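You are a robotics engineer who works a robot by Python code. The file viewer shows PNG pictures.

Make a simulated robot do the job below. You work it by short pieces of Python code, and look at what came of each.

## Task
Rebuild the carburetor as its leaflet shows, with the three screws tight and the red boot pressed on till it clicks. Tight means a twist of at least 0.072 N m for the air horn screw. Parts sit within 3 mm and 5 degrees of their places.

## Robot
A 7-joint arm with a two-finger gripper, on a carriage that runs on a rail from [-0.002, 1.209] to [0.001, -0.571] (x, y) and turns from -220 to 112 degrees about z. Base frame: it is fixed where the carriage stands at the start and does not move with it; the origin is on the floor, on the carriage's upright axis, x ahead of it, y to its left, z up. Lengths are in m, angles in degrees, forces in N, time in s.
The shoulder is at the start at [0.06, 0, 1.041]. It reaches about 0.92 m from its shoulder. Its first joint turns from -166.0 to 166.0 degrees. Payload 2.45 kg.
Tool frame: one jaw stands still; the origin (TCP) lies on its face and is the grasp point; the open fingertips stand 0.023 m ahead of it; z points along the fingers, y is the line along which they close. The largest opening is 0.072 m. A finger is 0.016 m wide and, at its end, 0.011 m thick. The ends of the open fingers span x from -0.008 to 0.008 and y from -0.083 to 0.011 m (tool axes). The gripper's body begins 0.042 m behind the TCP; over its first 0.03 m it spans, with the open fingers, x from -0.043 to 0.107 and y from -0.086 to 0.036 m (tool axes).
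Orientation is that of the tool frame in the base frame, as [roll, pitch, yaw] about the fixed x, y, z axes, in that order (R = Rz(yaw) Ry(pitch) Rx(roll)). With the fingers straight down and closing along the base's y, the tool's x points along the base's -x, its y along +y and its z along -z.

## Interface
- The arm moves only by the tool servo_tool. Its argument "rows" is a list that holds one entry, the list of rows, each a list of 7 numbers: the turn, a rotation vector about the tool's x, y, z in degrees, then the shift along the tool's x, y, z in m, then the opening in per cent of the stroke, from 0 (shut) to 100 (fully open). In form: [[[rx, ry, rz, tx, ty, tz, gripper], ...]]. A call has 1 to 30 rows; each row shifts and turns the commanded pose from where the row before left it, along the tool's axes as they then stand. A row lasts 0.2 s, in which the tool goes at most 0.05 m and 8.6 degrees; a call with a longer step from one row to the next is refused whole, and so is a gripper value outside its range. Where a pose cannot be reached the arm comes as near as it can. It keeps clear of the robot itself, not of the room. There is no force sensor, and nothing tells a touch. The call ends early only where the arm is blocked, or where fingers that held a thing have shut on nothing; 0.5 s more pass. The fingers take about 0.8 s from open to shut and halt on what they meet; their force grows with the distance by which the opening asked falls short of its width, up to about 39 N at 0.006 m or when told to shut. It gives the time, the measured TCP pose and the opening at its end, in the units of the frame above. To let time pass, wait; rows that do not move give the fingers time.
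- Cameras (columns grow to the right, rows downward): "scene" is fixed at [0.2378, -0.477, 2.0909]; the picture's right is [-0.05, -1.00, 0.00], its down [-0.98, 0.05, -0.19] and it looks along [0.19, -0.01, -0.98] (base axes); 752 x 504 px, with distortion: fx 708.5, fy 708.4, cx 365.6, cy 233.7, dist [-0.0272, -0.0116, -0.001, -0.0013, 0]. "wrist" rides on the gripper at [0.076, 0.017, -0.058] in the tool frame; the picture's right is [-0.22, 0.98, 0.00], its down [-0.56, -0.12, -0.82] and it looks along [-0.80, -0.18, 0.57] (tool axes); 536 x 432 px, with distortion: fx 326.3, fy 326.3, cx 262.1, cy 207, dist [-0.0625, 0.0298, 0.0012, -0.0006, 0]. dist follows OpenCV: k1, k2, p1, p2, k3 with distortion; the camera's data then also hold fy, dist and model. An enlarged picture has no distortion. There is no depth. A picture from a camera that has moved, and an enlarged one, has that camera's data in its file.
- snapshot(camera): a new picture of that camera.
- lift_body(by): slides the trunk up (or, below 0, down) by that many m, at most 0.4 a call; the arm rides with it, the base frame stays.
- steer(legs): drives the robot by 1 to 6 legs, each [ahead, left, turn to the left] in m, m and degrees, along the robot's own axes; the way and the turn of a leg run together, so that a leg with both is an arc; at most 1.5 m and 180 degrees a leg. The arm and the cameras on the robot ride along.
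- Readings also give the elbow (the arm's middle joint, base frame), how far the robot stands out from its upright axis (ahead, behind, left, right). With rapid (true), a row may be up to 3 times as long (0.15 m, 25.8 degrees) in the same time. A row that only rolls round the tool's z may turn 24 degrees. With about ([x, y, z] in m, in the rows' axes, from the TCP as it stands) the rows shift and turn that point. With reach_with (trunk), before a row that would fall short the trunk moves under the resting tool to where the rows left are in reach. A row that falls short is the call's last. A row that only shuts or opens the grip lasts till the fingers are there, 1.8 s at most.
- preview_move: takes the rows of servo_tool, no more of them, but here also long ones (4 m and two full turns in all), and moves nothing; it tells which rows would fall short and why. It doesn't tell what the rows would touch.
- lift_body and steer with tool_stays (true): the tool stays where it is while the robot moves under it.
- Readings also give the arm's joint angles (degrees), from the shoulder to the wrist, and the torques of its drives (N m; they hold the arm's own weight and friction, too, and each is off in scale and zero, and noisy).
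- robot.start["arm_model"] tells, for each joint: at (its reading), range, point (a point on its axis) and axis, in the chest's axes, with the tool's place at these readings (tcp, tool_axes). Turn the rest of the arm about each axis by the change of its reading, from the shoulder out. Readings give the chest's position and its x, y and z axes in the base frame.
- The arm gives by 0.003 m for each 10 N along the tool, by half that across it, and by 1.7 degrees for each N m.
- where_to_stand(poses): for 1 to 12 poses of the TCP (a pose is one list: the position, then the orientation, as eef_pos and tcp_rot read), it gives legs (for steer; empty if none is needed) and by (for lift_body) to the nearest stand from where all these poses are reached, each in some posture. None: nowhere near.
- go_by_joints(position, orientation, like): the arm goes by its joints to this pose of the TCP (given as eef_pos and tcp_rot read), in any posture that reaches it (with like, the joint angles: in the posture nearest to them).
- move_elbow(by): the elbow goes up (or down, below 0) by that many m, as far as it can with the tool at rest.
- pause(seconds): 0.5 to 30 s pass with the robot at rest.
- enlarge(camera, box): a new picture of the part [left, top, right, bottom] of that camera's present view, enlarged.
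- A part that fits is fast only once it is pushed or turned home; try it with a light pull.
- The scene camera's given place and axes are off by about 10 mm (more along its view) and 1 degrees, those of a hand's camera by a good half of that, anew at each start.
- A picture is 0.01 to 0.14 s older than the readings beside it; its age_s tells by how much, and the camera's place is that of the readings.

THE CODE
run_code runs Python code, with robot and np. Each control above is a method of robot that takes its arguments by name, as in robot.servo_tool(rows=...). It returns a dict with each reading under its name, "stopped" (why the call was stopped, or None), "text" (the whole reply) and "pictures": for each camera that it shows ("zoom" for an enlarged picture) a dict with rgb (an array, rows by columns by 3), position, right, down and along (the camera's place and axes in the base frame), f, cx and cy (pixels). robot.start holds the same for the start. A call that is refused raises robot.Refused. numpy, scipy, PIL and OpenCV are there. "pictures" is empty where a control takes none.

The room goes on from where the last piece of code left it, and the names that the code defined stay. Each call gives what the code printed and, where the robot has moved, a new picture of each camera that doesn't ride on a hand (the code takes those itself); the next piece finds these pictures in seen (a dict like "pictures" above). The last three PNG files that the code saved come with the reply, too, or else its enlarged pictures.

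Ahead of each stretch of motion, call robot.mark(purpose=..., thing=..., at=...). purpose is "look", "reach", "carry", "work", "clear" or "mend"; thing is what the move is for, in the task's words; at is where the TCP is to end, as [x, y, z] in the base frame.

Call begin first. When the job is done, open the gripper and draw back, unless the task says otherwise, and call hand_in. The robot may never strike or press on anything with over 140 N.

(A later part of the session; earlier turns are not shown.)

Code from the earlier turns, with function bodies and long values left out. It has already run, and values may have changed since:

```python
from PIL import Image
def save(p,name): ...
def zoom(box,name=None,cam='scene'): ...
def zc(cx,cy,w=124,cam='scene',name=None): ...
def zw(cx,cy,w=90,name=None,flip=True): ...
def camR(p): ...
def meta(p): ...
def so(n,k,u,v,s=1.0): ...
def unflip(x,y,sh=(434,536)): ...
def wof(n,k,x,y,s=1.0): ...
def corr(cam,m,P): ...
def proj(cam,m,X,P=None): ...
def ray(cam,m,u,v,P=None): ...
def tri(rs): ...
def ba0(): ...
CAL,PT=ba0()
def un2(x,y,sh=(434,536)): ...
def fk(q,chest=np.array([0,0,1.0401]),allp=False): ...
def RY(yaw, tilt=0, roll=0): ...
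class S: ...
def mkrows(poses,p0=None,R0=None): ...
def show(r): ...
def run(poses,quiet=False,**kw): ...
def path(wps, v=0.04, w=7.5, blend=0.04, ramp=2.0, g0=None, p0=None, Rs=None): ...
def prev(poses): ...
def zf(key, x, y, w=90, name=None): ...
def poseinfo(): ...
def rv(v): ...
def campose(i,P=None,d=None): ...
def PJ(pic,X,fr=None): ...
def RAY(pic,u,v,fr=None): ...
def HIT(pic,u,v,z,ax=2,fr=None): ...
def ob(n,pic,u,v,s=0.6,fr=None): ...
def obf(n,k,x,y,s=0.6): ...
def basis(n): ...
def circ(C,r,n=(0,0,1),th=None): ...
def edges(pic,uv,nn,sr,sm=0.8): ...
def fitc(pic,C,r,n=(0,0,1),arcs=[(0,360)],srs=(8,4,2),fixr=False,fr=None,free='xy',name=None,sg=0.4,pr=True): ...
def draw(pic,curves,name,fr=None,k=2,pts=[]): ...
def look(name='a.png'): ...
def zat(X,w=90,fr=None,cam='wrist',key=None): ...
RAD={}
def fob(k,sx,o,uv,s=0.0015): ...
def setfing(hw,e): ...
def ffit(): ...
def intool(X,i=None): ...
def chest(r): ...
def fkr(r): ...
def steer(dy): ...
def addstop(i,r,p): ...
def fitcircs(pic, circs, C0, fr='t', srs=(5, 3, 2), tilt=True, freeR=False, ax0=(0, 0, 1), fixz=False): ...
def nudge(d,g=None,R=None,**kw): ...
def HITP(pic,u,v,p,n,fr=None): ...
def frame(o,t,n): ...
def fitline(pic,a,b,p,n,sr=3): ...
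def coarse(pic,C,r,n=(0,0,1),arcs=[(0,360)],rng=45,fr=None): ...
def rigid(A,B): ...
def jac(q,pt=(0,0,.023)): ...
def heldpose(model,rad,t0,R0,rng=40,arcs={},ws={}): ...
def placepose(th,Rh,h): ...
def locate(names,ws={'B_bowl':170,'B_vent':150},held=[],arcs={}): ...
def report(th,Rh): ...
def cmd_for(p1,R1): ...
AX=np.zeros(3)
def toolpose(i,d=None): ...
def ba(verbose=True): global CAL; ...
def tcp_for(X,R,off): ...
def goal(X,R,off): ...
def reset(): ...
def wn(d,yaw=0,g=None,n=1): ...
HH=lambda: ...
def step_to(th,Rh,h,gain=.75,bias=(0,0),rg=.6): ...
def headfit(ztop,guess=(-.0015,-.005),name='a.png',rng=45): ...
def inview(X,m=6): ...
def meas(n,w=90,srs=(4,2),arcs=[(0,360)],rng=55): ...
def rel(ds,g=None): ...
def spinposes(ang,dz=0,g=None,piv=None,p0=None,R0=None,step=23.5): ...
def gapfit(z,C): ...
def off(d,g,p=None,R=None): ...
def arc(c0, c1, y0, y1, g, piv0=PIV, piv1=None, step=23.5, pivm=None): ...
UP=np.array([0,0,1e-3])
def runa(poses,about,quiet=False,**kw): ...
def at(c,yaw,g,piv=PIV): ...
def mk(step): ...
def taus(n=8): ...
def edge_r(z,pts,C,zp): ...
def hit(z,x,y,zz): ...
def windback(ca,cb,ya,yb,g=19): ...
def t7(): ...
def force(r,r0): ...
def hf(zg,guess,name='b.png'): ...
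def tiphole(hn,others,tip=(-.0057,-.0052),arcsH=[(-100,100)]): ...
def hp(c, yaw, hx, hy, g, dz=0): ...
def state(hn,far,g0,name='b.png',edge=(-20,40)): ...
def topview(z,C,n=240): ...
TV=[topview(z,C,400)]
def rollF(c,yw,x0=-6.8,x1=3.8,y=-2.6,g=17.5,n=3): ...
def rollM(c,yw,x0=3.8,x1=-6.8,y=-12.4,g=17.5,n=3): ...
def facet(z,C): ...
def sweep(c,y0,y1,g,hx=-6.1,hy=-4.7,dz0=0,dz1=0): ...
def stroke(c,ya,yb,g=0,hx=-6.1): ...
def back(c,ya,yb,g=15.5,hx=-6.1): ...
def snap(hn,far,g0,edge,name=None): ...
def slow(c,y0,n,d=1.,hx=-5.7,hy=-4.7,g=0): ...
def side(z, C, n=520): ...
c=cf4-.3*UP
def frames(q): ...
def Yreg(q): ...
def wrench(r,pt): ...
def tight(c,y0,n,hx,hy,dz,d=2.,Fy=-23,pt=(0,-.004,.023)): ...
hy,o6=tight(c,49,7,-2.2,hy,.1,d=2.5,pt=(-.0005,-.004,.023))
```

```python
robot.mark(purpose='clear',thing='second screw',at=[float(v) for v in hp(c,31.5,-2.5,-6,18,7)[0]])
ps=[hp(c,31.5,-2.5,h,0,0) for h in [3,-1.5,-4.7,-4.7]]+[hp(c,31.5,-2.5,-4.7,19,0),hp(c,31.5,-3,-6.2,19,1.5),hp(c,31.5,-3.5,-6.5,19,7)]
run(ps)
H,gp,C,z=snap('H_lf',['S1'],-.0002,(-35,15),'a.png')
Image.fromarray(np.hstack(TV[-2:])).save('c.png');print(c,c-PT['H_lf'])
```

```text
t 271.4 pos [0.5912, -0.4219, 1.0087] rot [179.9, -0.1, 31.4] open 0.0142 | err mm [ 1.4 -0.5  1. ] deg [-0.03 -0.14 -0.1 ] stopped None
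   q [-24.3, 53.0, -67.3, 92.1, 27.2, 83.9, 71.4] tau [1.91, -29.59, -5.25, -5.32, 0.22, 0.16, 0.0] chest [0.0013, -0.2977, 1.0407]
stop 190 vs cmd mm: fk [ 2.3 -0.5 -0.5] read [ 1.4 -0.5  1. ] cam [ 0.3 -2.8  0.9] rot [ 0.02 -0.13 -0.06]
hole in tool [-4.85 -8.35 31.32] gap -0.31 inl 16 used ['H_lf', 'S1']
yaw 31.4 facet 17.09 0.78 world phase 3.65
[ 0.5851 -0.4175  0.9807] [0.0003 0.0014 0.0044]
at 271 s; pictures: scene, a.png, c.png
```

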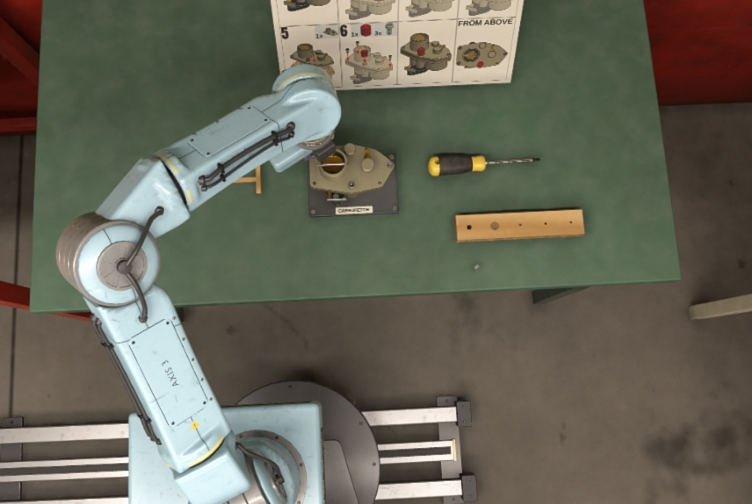

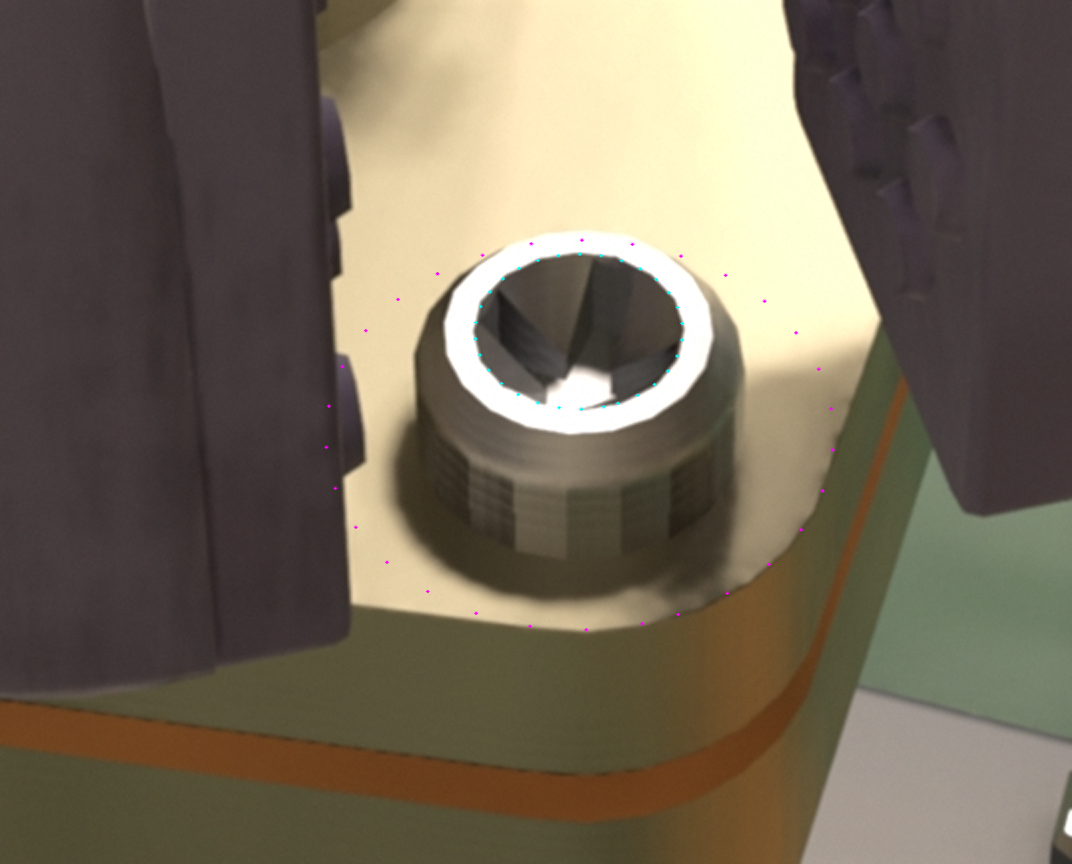

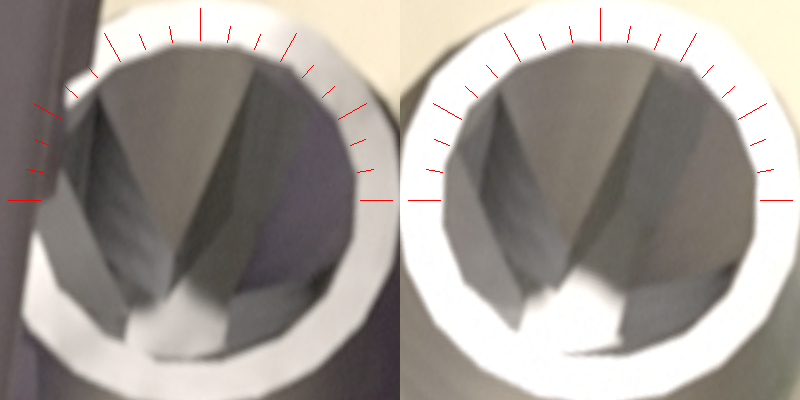

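```python
PT['S2']=PT['H_lf']+[0,0,.0038];RAD['S2']=RAD['S1']
ct=PT['H_tip']+[.0003,.0012,.0044]
ph=hp(ct,66,-1.5,-7,19,8)[0];p=S.p.copy()
ps=path([(p+[.008,.006,.04],RY(36),19),(ph+[.004,.0,.042],RY(62),19),(ph,RY(66),19)],v=.03,blend=.018)
ps.append(ps[-1])
for p_,R_,g_ in ps: print(np.round(p_+R_@[0,-.006,.025]-[*PT['B_vent'][:2],.9762],3))
robot.mark(purpose='reach',thing='first screw',at=[float(v) for v in ph-8*UP])
prev(ps)
```

```text
[0.027 0.036 0.015]
[0.031 0.038 0.032]
[0.031 0.028 0.046]
[0.025 0.001 0.047]
[ 0.019 -0.025  0.048]
[ 0.013 -0.052  0.049]
[ 0.007 -0.078  0.049]
[ 0.003 -0.091  0.034]
[ 0.001 -0.091  0.016]
[ 0.001 -0.091  0.007]
[ 0.001 -0.091  0.007]
every row is in reach
at 271 s; pictures: scene
```

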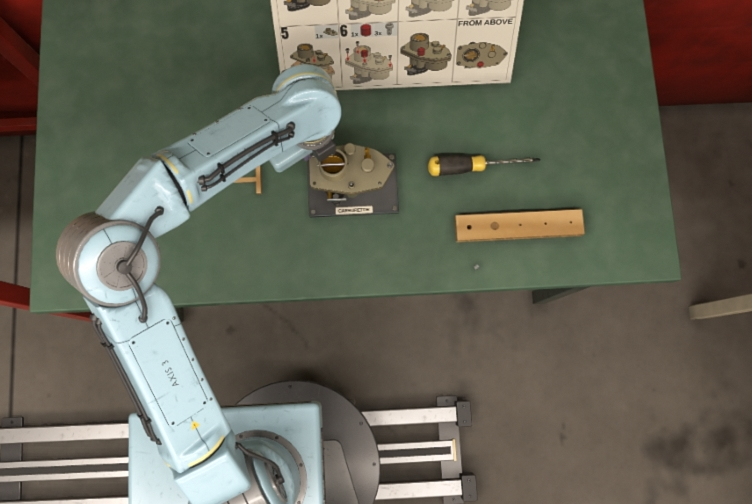

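```python
run(ps)
H,gp,C,z=snap('H_tip',['r1','r3','H_dow'],-.0002,(130,150),'a.png')
Image.fromarray(np.hstack(TV[-1:])).save('c.png');look('b.png')
```

```text
t 273.9 pos [0.5665, -0.5451, 1.0097] rot [-180.0, -0.1, 66.0] open 0.0142 | err mm [-0.5 -0.8  1.1] deg [ 0.09 -0.04 -0.  ] stopped None
   q [-4.8, 48.1, -54.5, 87.5, 19.4, 78.3, 34.2] tau [1.82, -29.1, -3.94, -6.71, 0.25, 0.04, 0.06] chest [0.0012, -0.2977, 1.0409]
stop 191 vs cmd mm: fk [ 0.1 -1.   1. ] read [-0.5 -0.8  1.1] cam [-1.5 -3.3  1.2] rot [ 0.06 -0.05  0.11]
hole in tool [-0.   -7.45 33.1 ] gap 0.24 inl 7 used ['H_tip', 'r1', 'H_dow']
yaw 66.1 facet 6.43 0.84 world phase 12.32
stop 191 vs cmd mm: fk [ 0.1 -1.   1. ] read [-0.5 -0.8  1.1] cam [-1.5 -3.3  1.2] rot [ 0.06 -0.05  0.11]
at 274 s; pictures: scene, a.png, c.png, b.png
```

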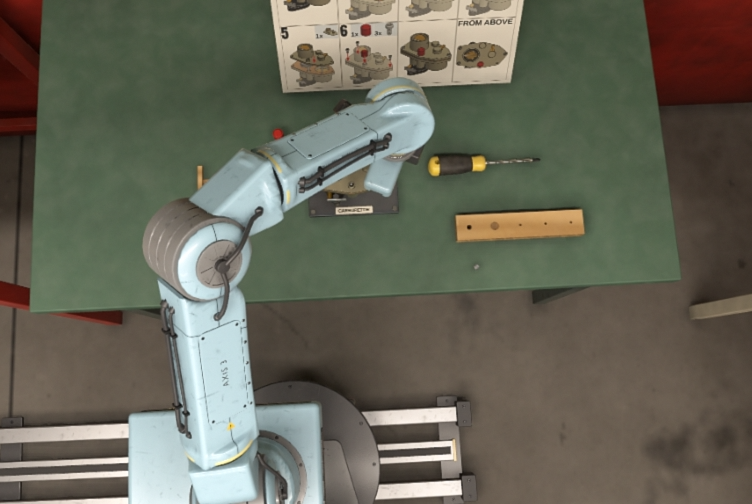

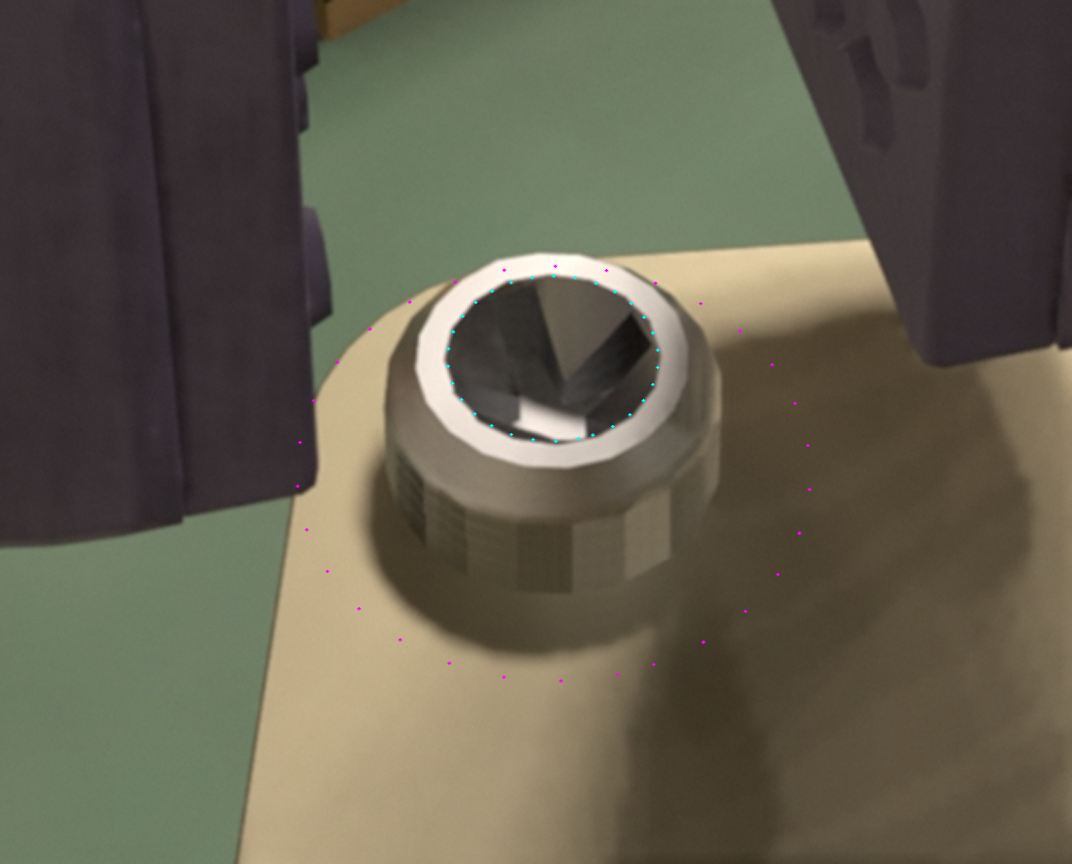

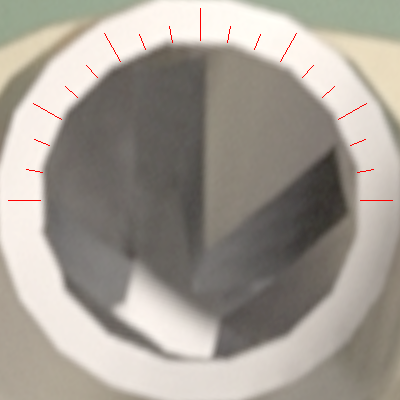

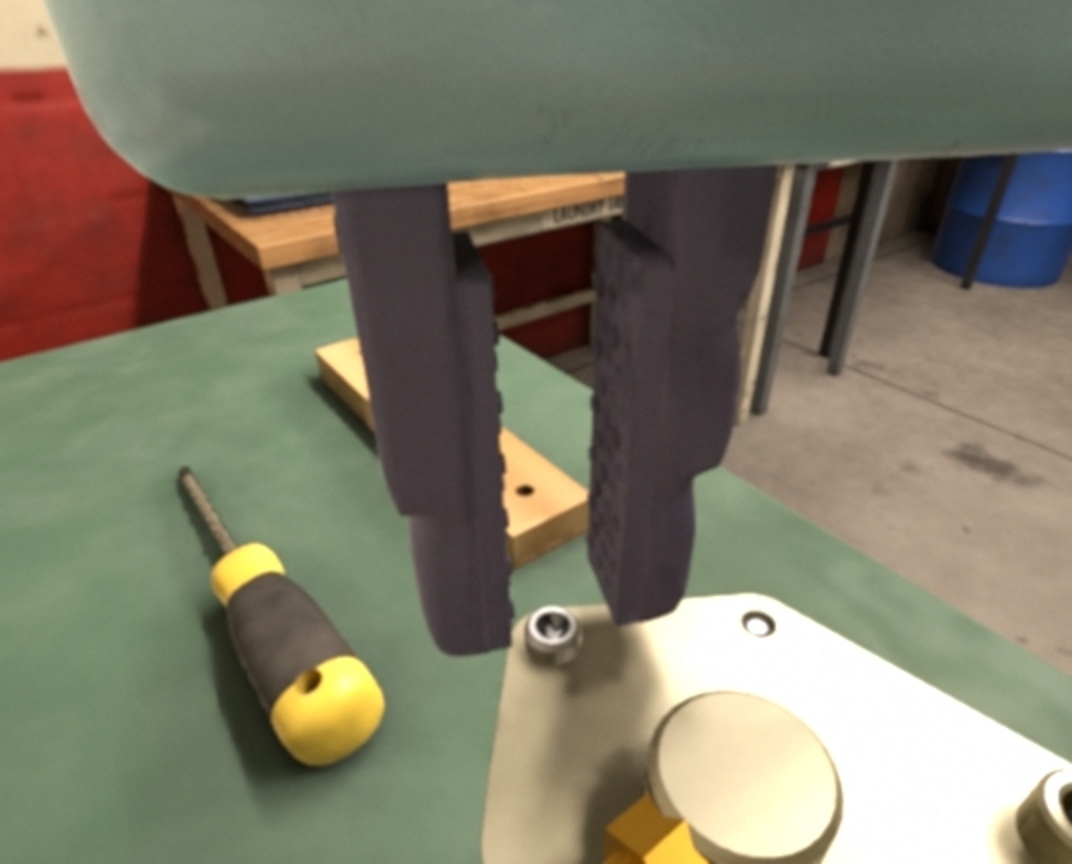

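```python
ct=ct+RY(66)@np.array([1.1,-.4,0])*1e-3
run([hp(ct,66,-1.5,-6.8,19,4),hp(ct,66,-1.5,-6.3,19,0),hp(ct,66,-1.5,-4.7,19,0),hp(ct,66,-1.5,-4.7,19,0),hp(ct,66,-1.5,-4.7,0,0)])
H,gp,C,z=snap('H_tip',['r1','H_dow'],-.0002,(165,185),'a.png')
assert 24.3<H[2]<26.3
robot.mark(purpose='work',thing='first screw',at=[float(v) for v in hp(ct,20,-1.5,-4.7,0)[0]])
run([hp(ct,y,-1.5,h,0,0) for y,h in [(66,-1.5),(65,2),(64,5)]],quiet=True)
hy,o7=tight(ct,64,16,-1.5,5.5,.1,d=2.5,pt=(-.0002,-.004,.023))
H,gp,C,z=snap('H_tip',['r1','H_dow'],-.0002,(40,60),'b.png')
Image.fromarray(np.hstack(TV[-2:])).save('c.png')
```

```text
t 275.5 pos [0.564, -0.5438, 1.0018] rot [-180.0, -0.1, 66.0] open 0.0077 | err mm [-0.9 -1.6  1.2] deg [ 0.09 -0.04  0.  ] stopped None
   q [-5.1, 48.4, -54.3, 88.7, 20.5, 76.9, 34.2] tau [2.11, -29.51, -4.0, -7.3, 0.34, 0.02, -0.01] chest [0.0011, -0.2976, 1.0409]
stop 192 vs cmd mm: fk [ 0.1 -0.7  0.8] read [-0.9 -1.6  1.2] cam [-2.1 -2.4 -0.3] rot [ 0.11 -0.05  0.05]
hole in tool [-1.4  -4.69 25.07] gap 0.63 inl 3 used ['H_tip', 'r1', 'H_dow']
yaw 66.0 facet 6.21 0.89 world phase 12.16
Traceback (most recent call last):
  File "code154", line 4, in <module>
    assert 24.3<H[2]<26.3
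           ^^^^^^^^^^^^^^
AssertionError
at 276 s; pictures: scene, a.png
```

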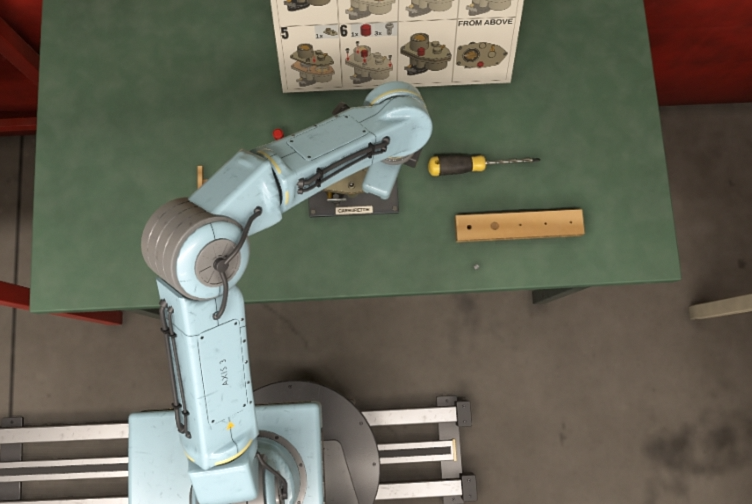

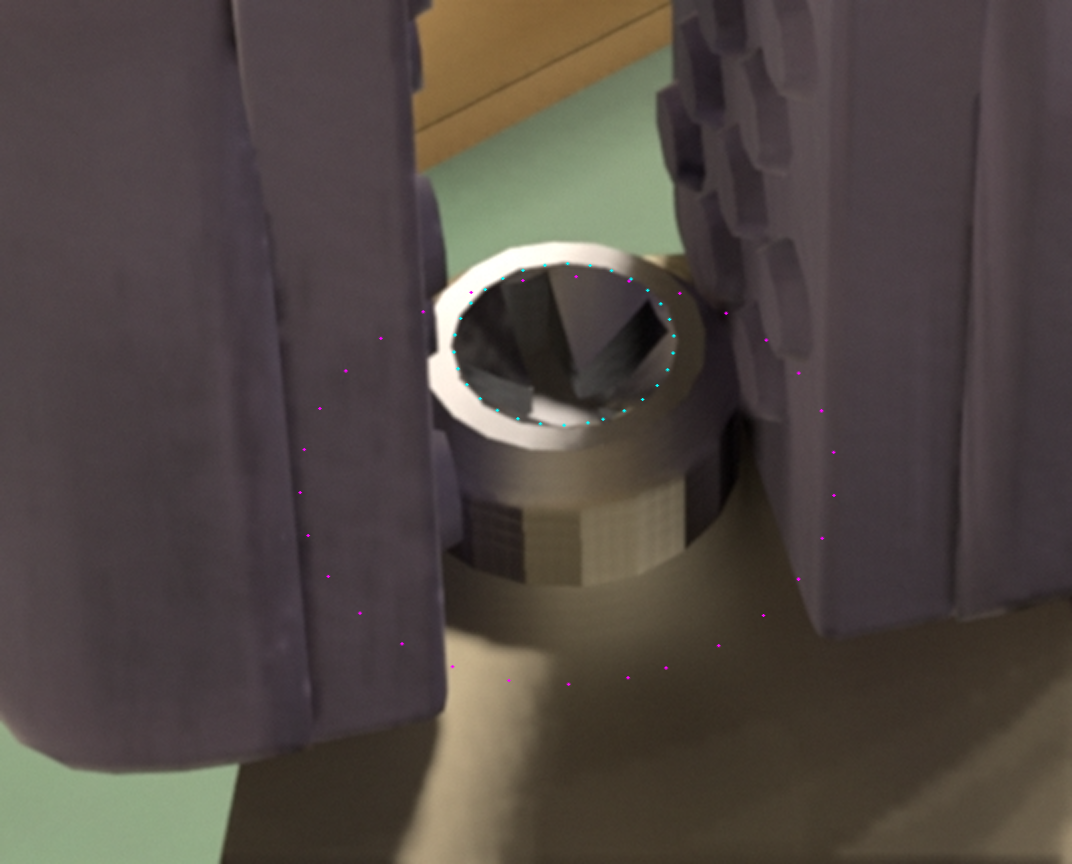

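```python
robot.mark(purpose='work',thing='first screw',at=[float(v) for v in hp(ct,20,-1.5,-4.7,0)[0]])
run([hp(ct,y,-1.5,h,0,.2) for y,h in [(66,-1.5),(65,2),(64,5)]],quiet=True)
hy,o7=tight(ct,64,14,-1.5,5.5,.3,d=2.5,pt=(-.0002,-.004,.023))
H,gp,C,z=snap('H_tip',['r1','H_dow'],-.0002,(40,60),'b.png')
Image.fromarray(np.hstack(TV[-2:])).save('c.png')
```

```text
[[ 62.1    59.2    56.9    54.3    52.     49.7    47.3    44.5    41.9    39.5    37.2    34.5    32.     29.7  ]
 [ -0.277  -1.1    -1.641  -0.936  -1.629  -1.748  -2.89   -2.727  -2.823  -2.21   -3.514  -3.06   -3.844  -4.919]
 [-23.819 -21.675 -25.214 -22.862 -22.517 -23.751 -24.163 -21.918 -22.746 -21.287 -24.147 -22.59  -22.309 -22.431]
 [  3.789   5.57    6.493   5.089   4.395   4.767   5.333   4.546   5.984   4.157   4.681   2.86    4.193   3.405]
 [ -0.007   0.063   0.033   0.045   0.112   0.089   0.118   0.162   0.151   0.111   0.156   0.168   0.176   0.132]
 [  5.5     5.377   5.576   5.244   5.264   5.337   5.224   5.05    5.212   5.25    5.507   5.335   5.397   5.5  ]]
stop 207 vs cmd mm: fk [ 4.7 -9.   1.7] read [ 4.5 -9.7  0.7] cam [  4.6 -10.4   2.1] rot [-0.97 -0.71  0.65]
hole in tool [-3.45 -4.58 26.16] gap -1.1 inl 0 used ['H_tip', 'r1', 'H_dow']
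yaw 29.7 facet 14.87 0.87 world phase 3.22
at 284 s; pictures: scene, b.png, c.png
```

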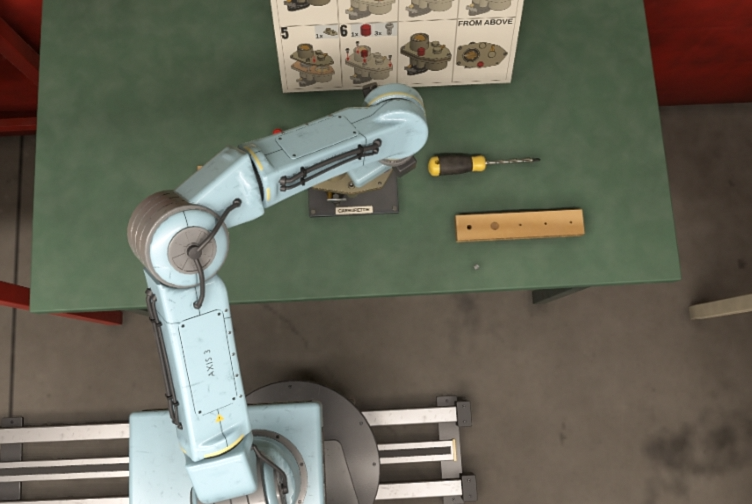

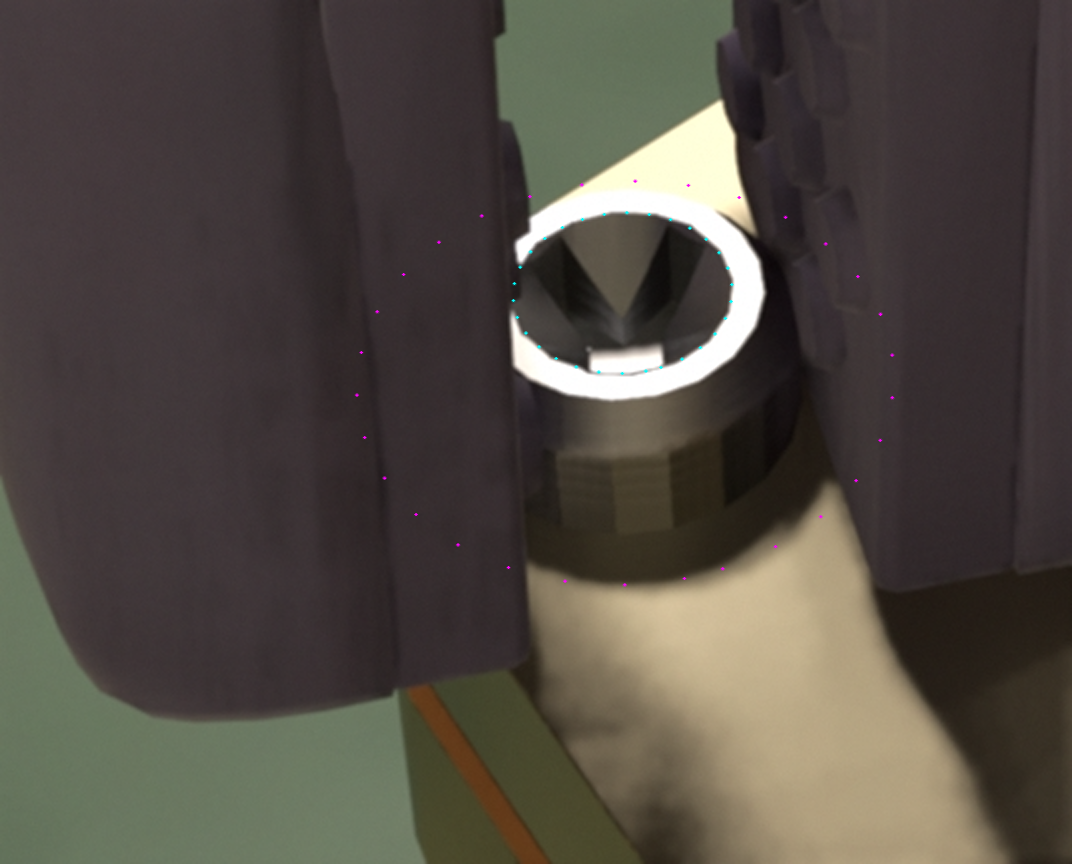

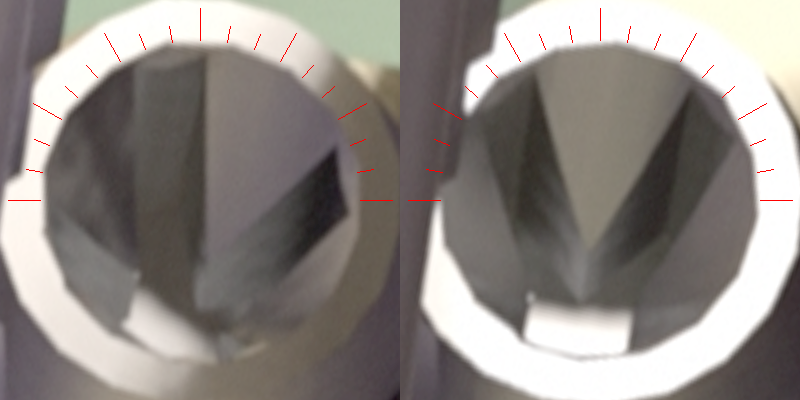

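```python
robot.mark(purpose='clear',thing='first screw',at=[float(v) for v in hp(ct,29,-2,-6,19,7)[0]])
run([hp(ct,29,-1.8,h,0,.3) for h in [1.5,-2,-4.7,-4.7]]+[hp(ct,29,-1.8,-4.7,21,.3),hp(ct,29,-2,-6.2,21,2),hp(ct,29,-2,-6.5,21,8)])
H,gp,C,z=snap('H_tip',['r1','H_dow'],-.0002,(85,115),None)
OFFS=np.array([-.0055,-.0066,.0195]);Rg=RY(105);ph=tcp_for(PT['s3']+[0,0,.016],Rg,OFFS)+[0,.001,-.001]
ps=path([(S.p+[-.008,-.025,.012],RY(38),21),(ph+[.012,.012,.06],RY(92),21),(ph,Rg,21)],w=8.3)
ps.append(ps[-1]);print(len(ps),ph);prev(ps)
for p_,R_,g_ in ps: print(np.round(p_+R_@[0,-.006,.025],3))
```

```text
t 285.4 pos [0.5633, -0.5473, 1.0097] rot [-180.0, -0.3, 29.1] open 0.0147 | err mm [-1.2 -1.9  1.1] deg [ 0.15 -0.26  0.1 ] stopped None
   q [-8.7, 53.2, -64.9, 87.8, 25.4, 84.9, 62.9] tau [2.28, -29.32, -4.96, -5.85, 0.24, 0.14, -0.03] chest [0.0003, -0.2971, 1.0404]
stop 208 vs cmd mm: fk [-0.5 -1.   1.3] read [-1.2 -1.9  1.1] cam [-0.6 -2.3  2.3] rot [ 0.08 -0.2   0.05]
hole in tool [-3.94 -6.97 32.37] gap -1.1 inl 0 used ['H_tip', 'r1']
yaw 29.1 facet 12.77 0.8 world phase 1.72
13 [ 0.4057 -0.6828  0.9083]
every row is in reach
[ 0.559 -0.547  0.987]
[ 0.553 -0.561  0.993]
[ 0.536 -0.578  0.99 ]
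[ 0.516 -0.592  0.982]
[ 0.496 -0.607  0.975]
[ 0.476 -0.622  0.968]
[ 0.457 -0.637  0.96 ]
[ 0.437 -0.652  0.953]
[ 0.419 -0.666  0.943]
[ 0.407 -0.677  0.918]
[ 0.402 -0.682  0.895]
[ 0.4   -0.684  0.883]
[ 0.4   -0.684  0.883]
at 285 s; pictures: scene, 908_zoom.png, 909_zoom.png, 910_zoom.png
```

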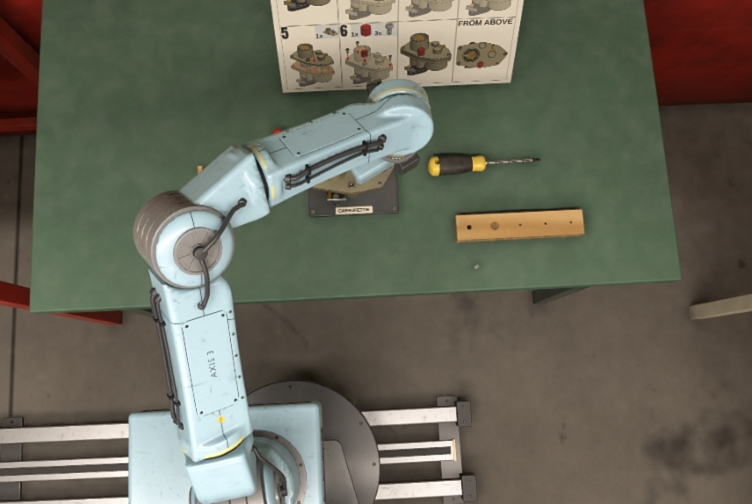

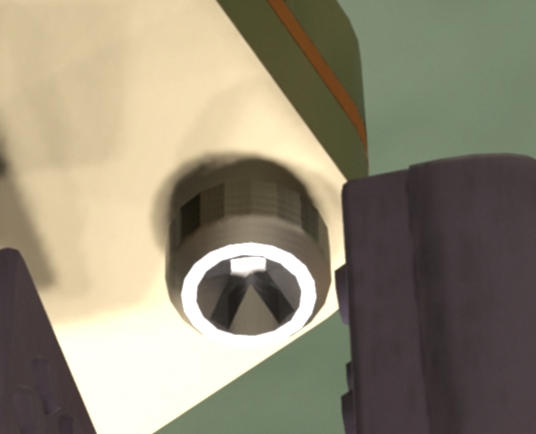

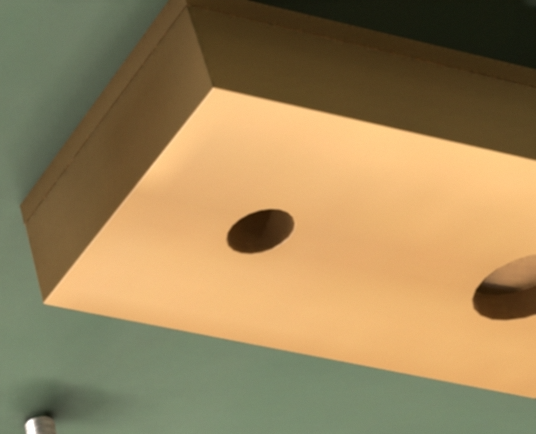

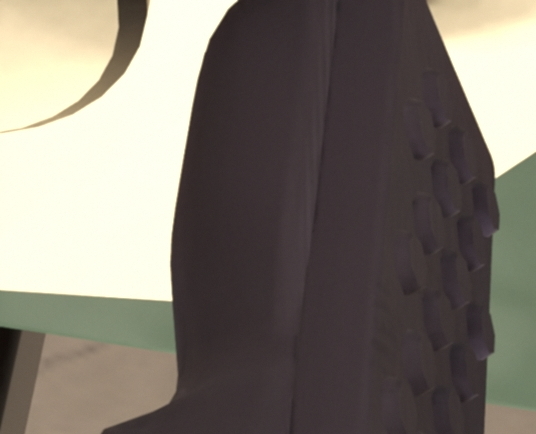

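```python
robot.mark(purpose='reach',thing='third screw',at=[float(v) for v in ph-[0,0,.016]])
run(ps);look('a.png')
X=intool(PT['s3']);print(X*1e3)
C,z,A=hf(X[2],X[:2])
c_,_=campose('t');C3,r3=fitc(z,A+[0,0,.0041],.0045,arcs=[(-60,80)],srs=(4,2),fr='t');print('by size',np.round((c_+(C3-c_)*.00449/r3)*1e3,2))
```

```text
t 288.2 pos [0.4053, -0.6834, 0.9087] rot [180.0, -0.2, 105.0] open 0.0147 | err mm [-0.4 -0.6  0.4] deg [0.19 0.05 0.  ] stopped None
   q [23.8, 46.1, -36.9, 102.5, 24.3, 52.1, -18.8] tau [1.71, -30.52, -3.2, -5.28, 0.22, -0.04, 0.05] chest [0.0006, -0.2972, 1.0402]
stop 209 vs cmd mm: fk [-0.1  0.1 -0.3] read [-0.4 -0.6  0.4] cam [-0.7 -1.5  1.3] rot [ 0.18  0.05 -0.03]
[-6.3762 -6.5529 34.5801]
 [-4.52 -6.87 34.58] D 5.66 inl 94 / 120 med 0.46
by size [-3.99 -6.79 33.96]
 [-4.01 -6.75 38.06] D 8.89 inl 27 / 47 med 0.2
by size [-4.71 -6.91 38.94]
at 288 s; pictures: scene, a.png, b.png
```

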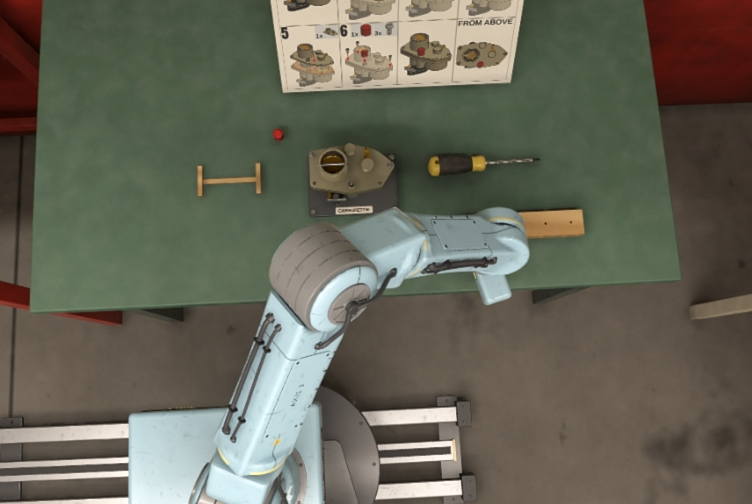

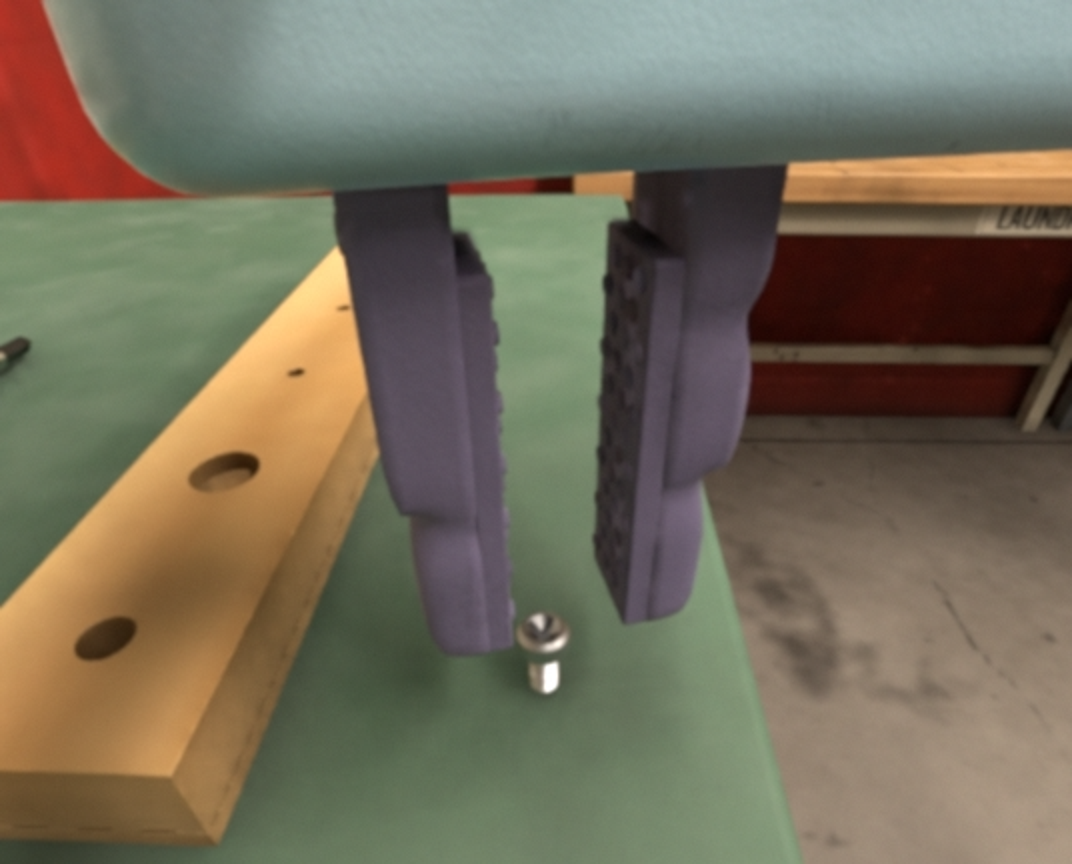

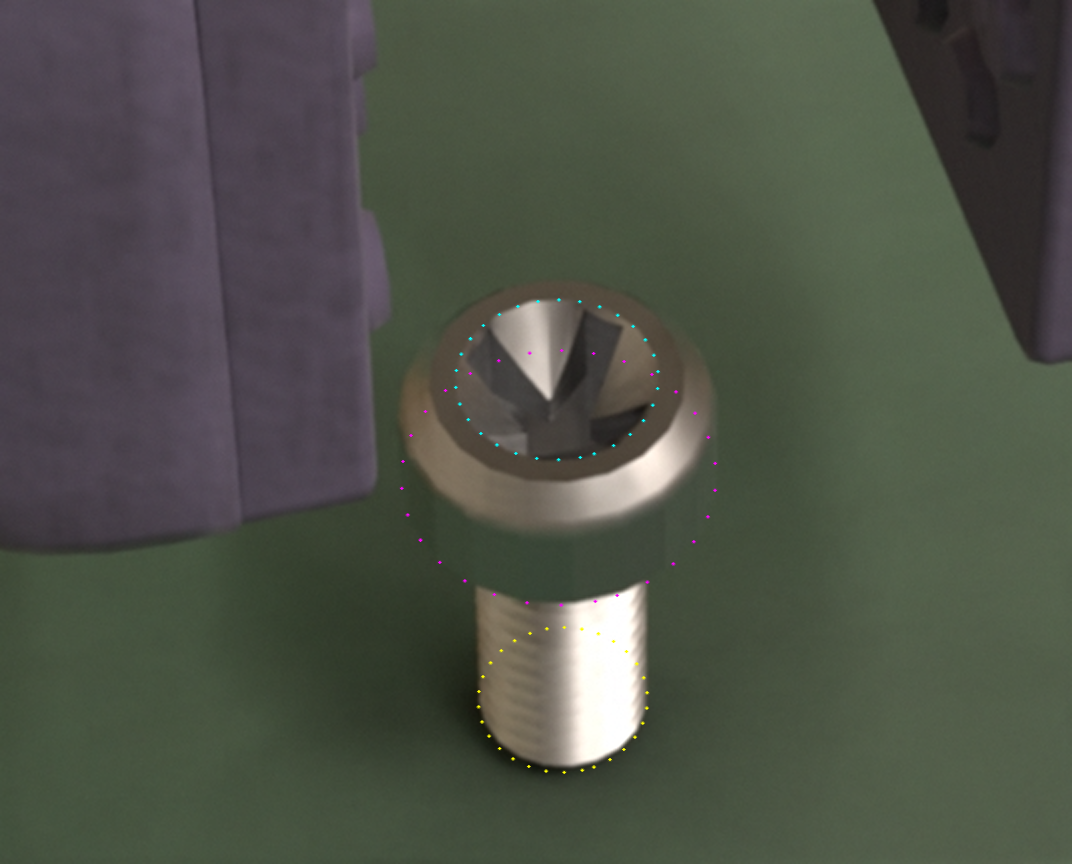

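```python
rel([[1.3,.2,4],[1.3,.2,10],[1.3,.2,15.4],[1.3,.2,15.4]]);look(None);locate(['r1','r3'])
X=intool(PT['s3']);print(X*1e3)
C,z,A=hf(X[2],X[:2]+[.0015,0])
```

```text
t 289.1 pos [0.4051, -0.6826, 0.8936] rot [-180.0, -0.3, 104.8] open 0.0147 | err mm [-0.5 -1.1  0.7] deg [ 0.29  0.08 -0.2 ] stopped None
   q [24.3, 47.3, -35.9, 103.0, 26.1, 50.1, -18.9] tau [2.01, -29.74, -3.15, -4.97, 0.14, 0.04, 0.0] chest [0.0004, -0.2971, 1.0402]
stop 210 vs cmd mm: fk [-0.3  0.   0.8] read [-0.5 -1.1  0.7] cam [-0.3 -2.2  1.7] rot [ 0.2   0.02 -0.23]
r1 [ 470.08 -680.02  878.06] D 8.86 inl 106 / 120 med 0.43
r3 [ 469.99 -769.7   878.06] D 4.56 inl 112 / 120 med 0.2
located: true-cmd mm [1.04 0.04 0.82] deg [ 0.14  0.02 -0.14] res [ 1.  -1.1  0.  -0.7 -0.   1.  -0.3 -0.1  0.5  0.2]
[-6.1198 -7.3458 19.9057]
 [-6.18 -7.24 19.91] D 5.66 inl 86 / 120 med 0.49
by size [-5.76 -7.15 19.5 ]
at 289 s; pictures: scene, b.png
```

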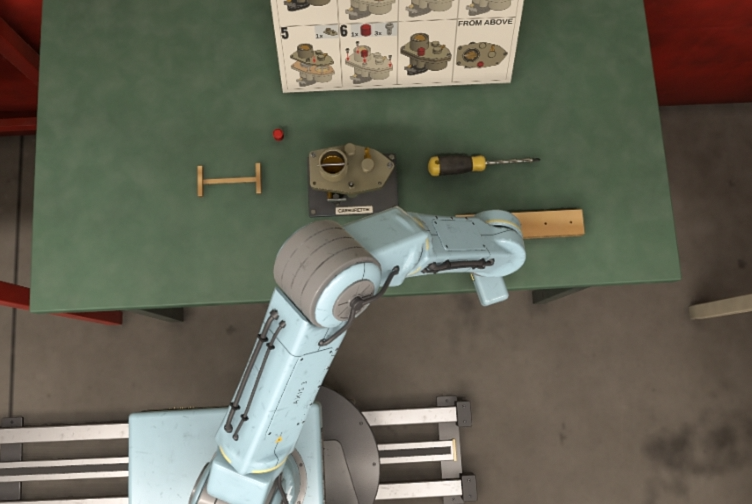

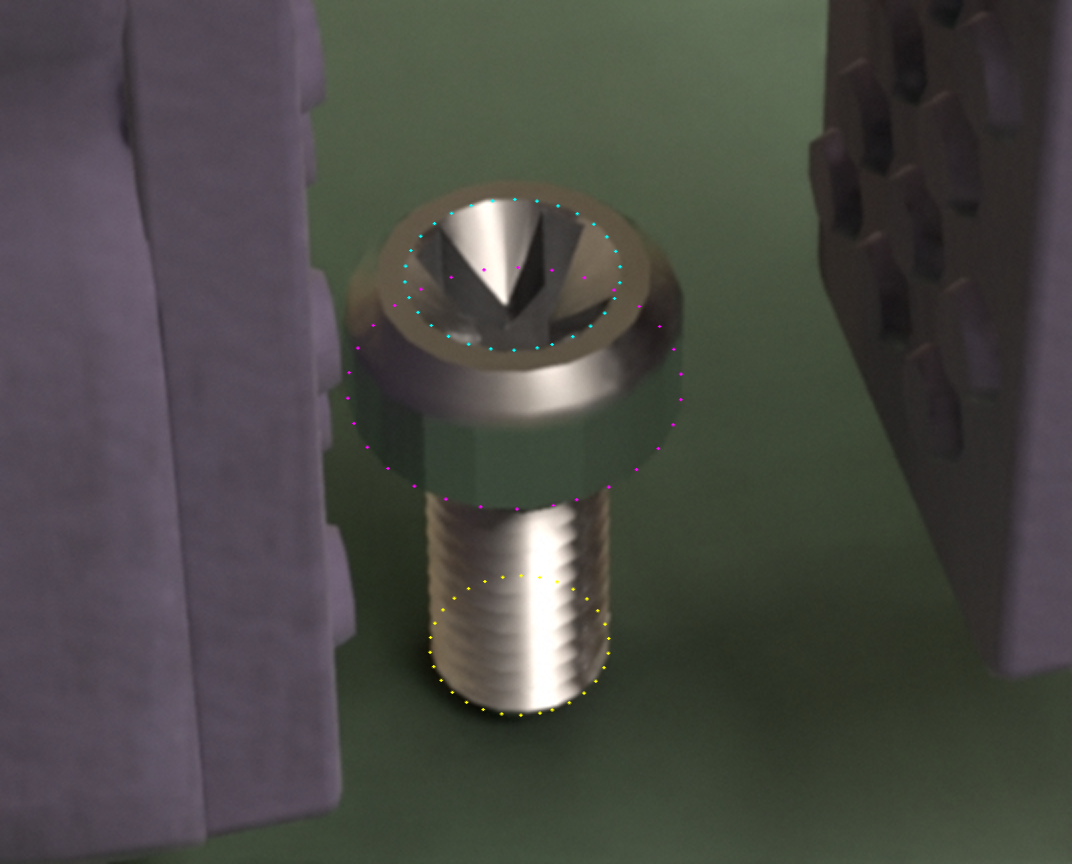

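```python
p=S.p+S.R@np.array([-.2,-1.6,0.2])*1e-3
run([(p,S.R,21),(p,S.R,21),(p,S.R,0)]);look(None)
C,z,A=hf(.0196,(-.0058,-.0047))
```

```text
t 290.3 pos [0.4056, -0.6826, 0.8938] rot [-180.0, -0.3, 104.8] open 0.0076 | err mm [ 1.5 -0.5  1.1] deg [ 0.29  0.08 -0.2 ] stopped None
   q [24.5, 47.4, -35.8, 103.1, 26.2, 50.0, -19.1] tau [1.84, -29.5, -3.07, -5.35, 0.11, 0.01, 0.01] chest [0.0005, -0.2971, 1.0402]
stop 211 vs cmd mm: fk [-0.1  0.4 -0.4] read [ 1.5 -0.5  1.1] cam [ 2.3 -2.   0.3] rot [ 0.23  0.07 -0.2 ]
 [-6.62 -4.99 19.6 ] D 5.66 inl 57 / 120 med 0.49
by size [-5.11 -4.65 18.18]
at 290 s; pictures: scene, b.png
```

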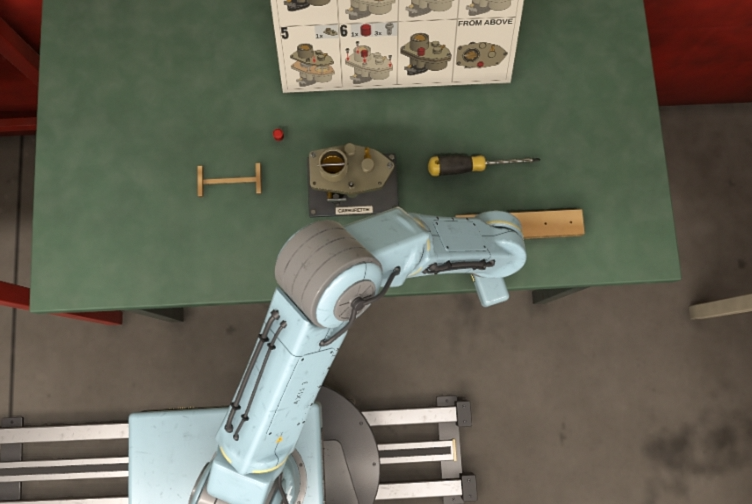

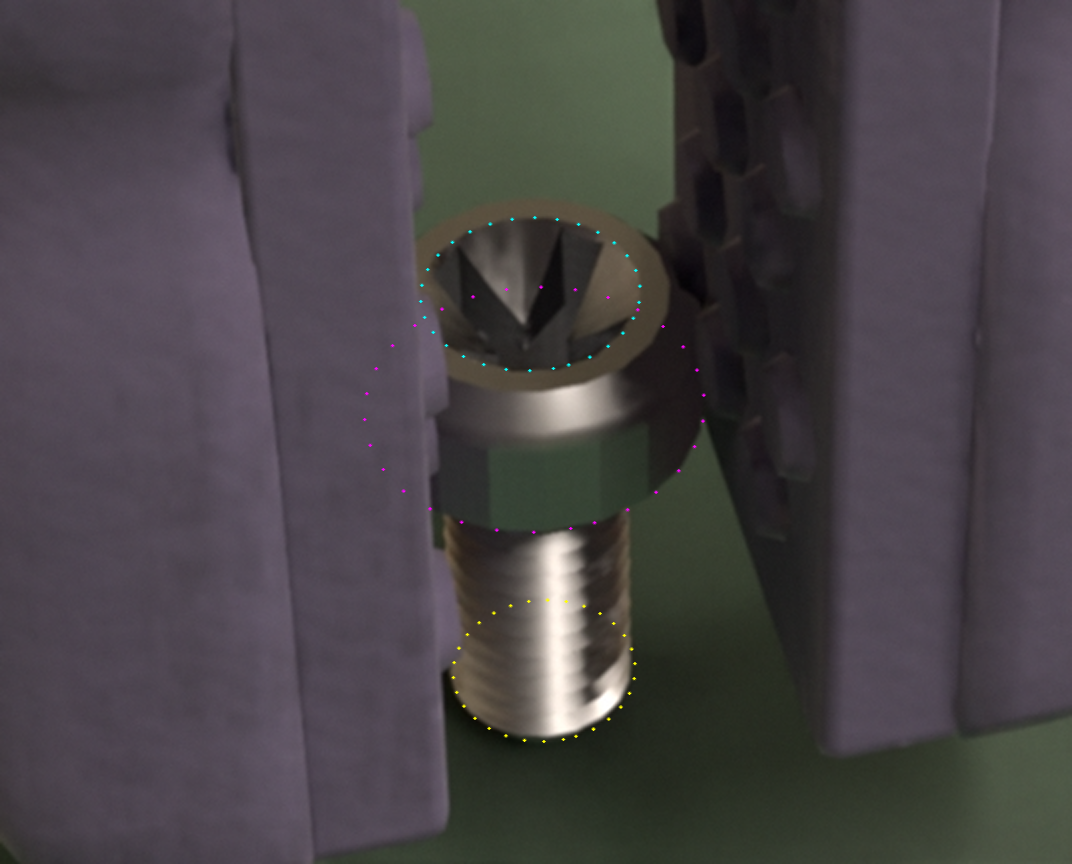

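```python
TIPO=np.array([-.0063,-.0049,.035])
R1=RY(170);ph=tcp_for(PT['H_ln']+[-.0003,.0012,.0035],R1,TIPO)
ps=path([(S.p+[0,0,.05],RY(105),0),(np.array([.46,-.52,1.045]),RY(145),0),(ph+[-.022,.008,.03],RY(167),0),(ph+[-.003,.003,.010],R1,0),(ph,R1,0)],blend=.05)
ps.append(ps[-1]);print(len(ps),ph);prev(ps)
for p,R,g in ps[-10:]:
    t=p+R@(TIPO+AX);print(np.round(t,4),round(np.linalg.norm(t[:2]-PT['B_vent'][:2])*1e3,1))
robot.mark(purpose='carry',thing='third screw',at=[float(v) for v in ph-[0,0,.012]])
run(ps);look('a.png');locate(['H_lf','jcap','boot'] if False else ['S2','boot'])
C,z=headfit(.0195,(-.0063,-.0049),'b.png');H=intool(PT['H_ln']);print(H*1e3)
```

```text
14 [ 0.5324 -0.4128  1.0147]
every row is in reach
[ 0.4311 -0.6082  0.9584] 203.9
[ 0.4421 -0.5787  0.977 ] 174.4
[ 0.4534 -0.5487  0.9947] 145.3
[ 0.4665 -0.5166  1.0059] 115.0
[ 0.4816 -0.482   1.0099] 85.1
[ 0.4979 -0.446   1.0098] 63.1
[ 0.5151 -0.4138  1.0072] 58.9
[ 0.5317 -0.4144  0.9911] 46.7
[ 0.5364 -0.4177  0.9797] 41.2
[ 0.5364 -0.4177  0.9797] 41.2
t 293.4 pos [0.5324, -0.4146, 1.0157] rot [180.0, -0.1, 170.0] open 0.0076 | err mm [ 0.  -1.8  1. ] deg [0.02 0.1  0.  ] stopped None
   q [-4.0, 29.2, -25.2, 104.5, 0.1, 58.3, -33.8] tau [1.56, -25.79, -1.49, -7.1, 0.21, -0.09, 0.04] chest [0.0003, -0.2971, 1.0402]
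stop 212 vs cmd mm: fk [ 0.1 -1.6  0.1] read [ 0.  -1.8  1. ] cam [ 0.9 -2.8  1.5] rot [0.02 0.1  0.01]
boot [ 659.15 -349.22  878.29] D 12.03 inl 99 / 120 med 0.07
located: true-cmd mm [-0.63 -1.89  0.63] deg [-0.    0.09 -0.02] res [ 0.5 -1.3  0.2 -0.3 -0.1 -0.3 -0.1  0.1]
 [-6.58 -4.84 19.5 ] D 5.66 inl 58 / 120 med 0.51
[-5.6718 -3.3246 39.1241]
at 293 s; pictures: scene, a.png, b.png
```

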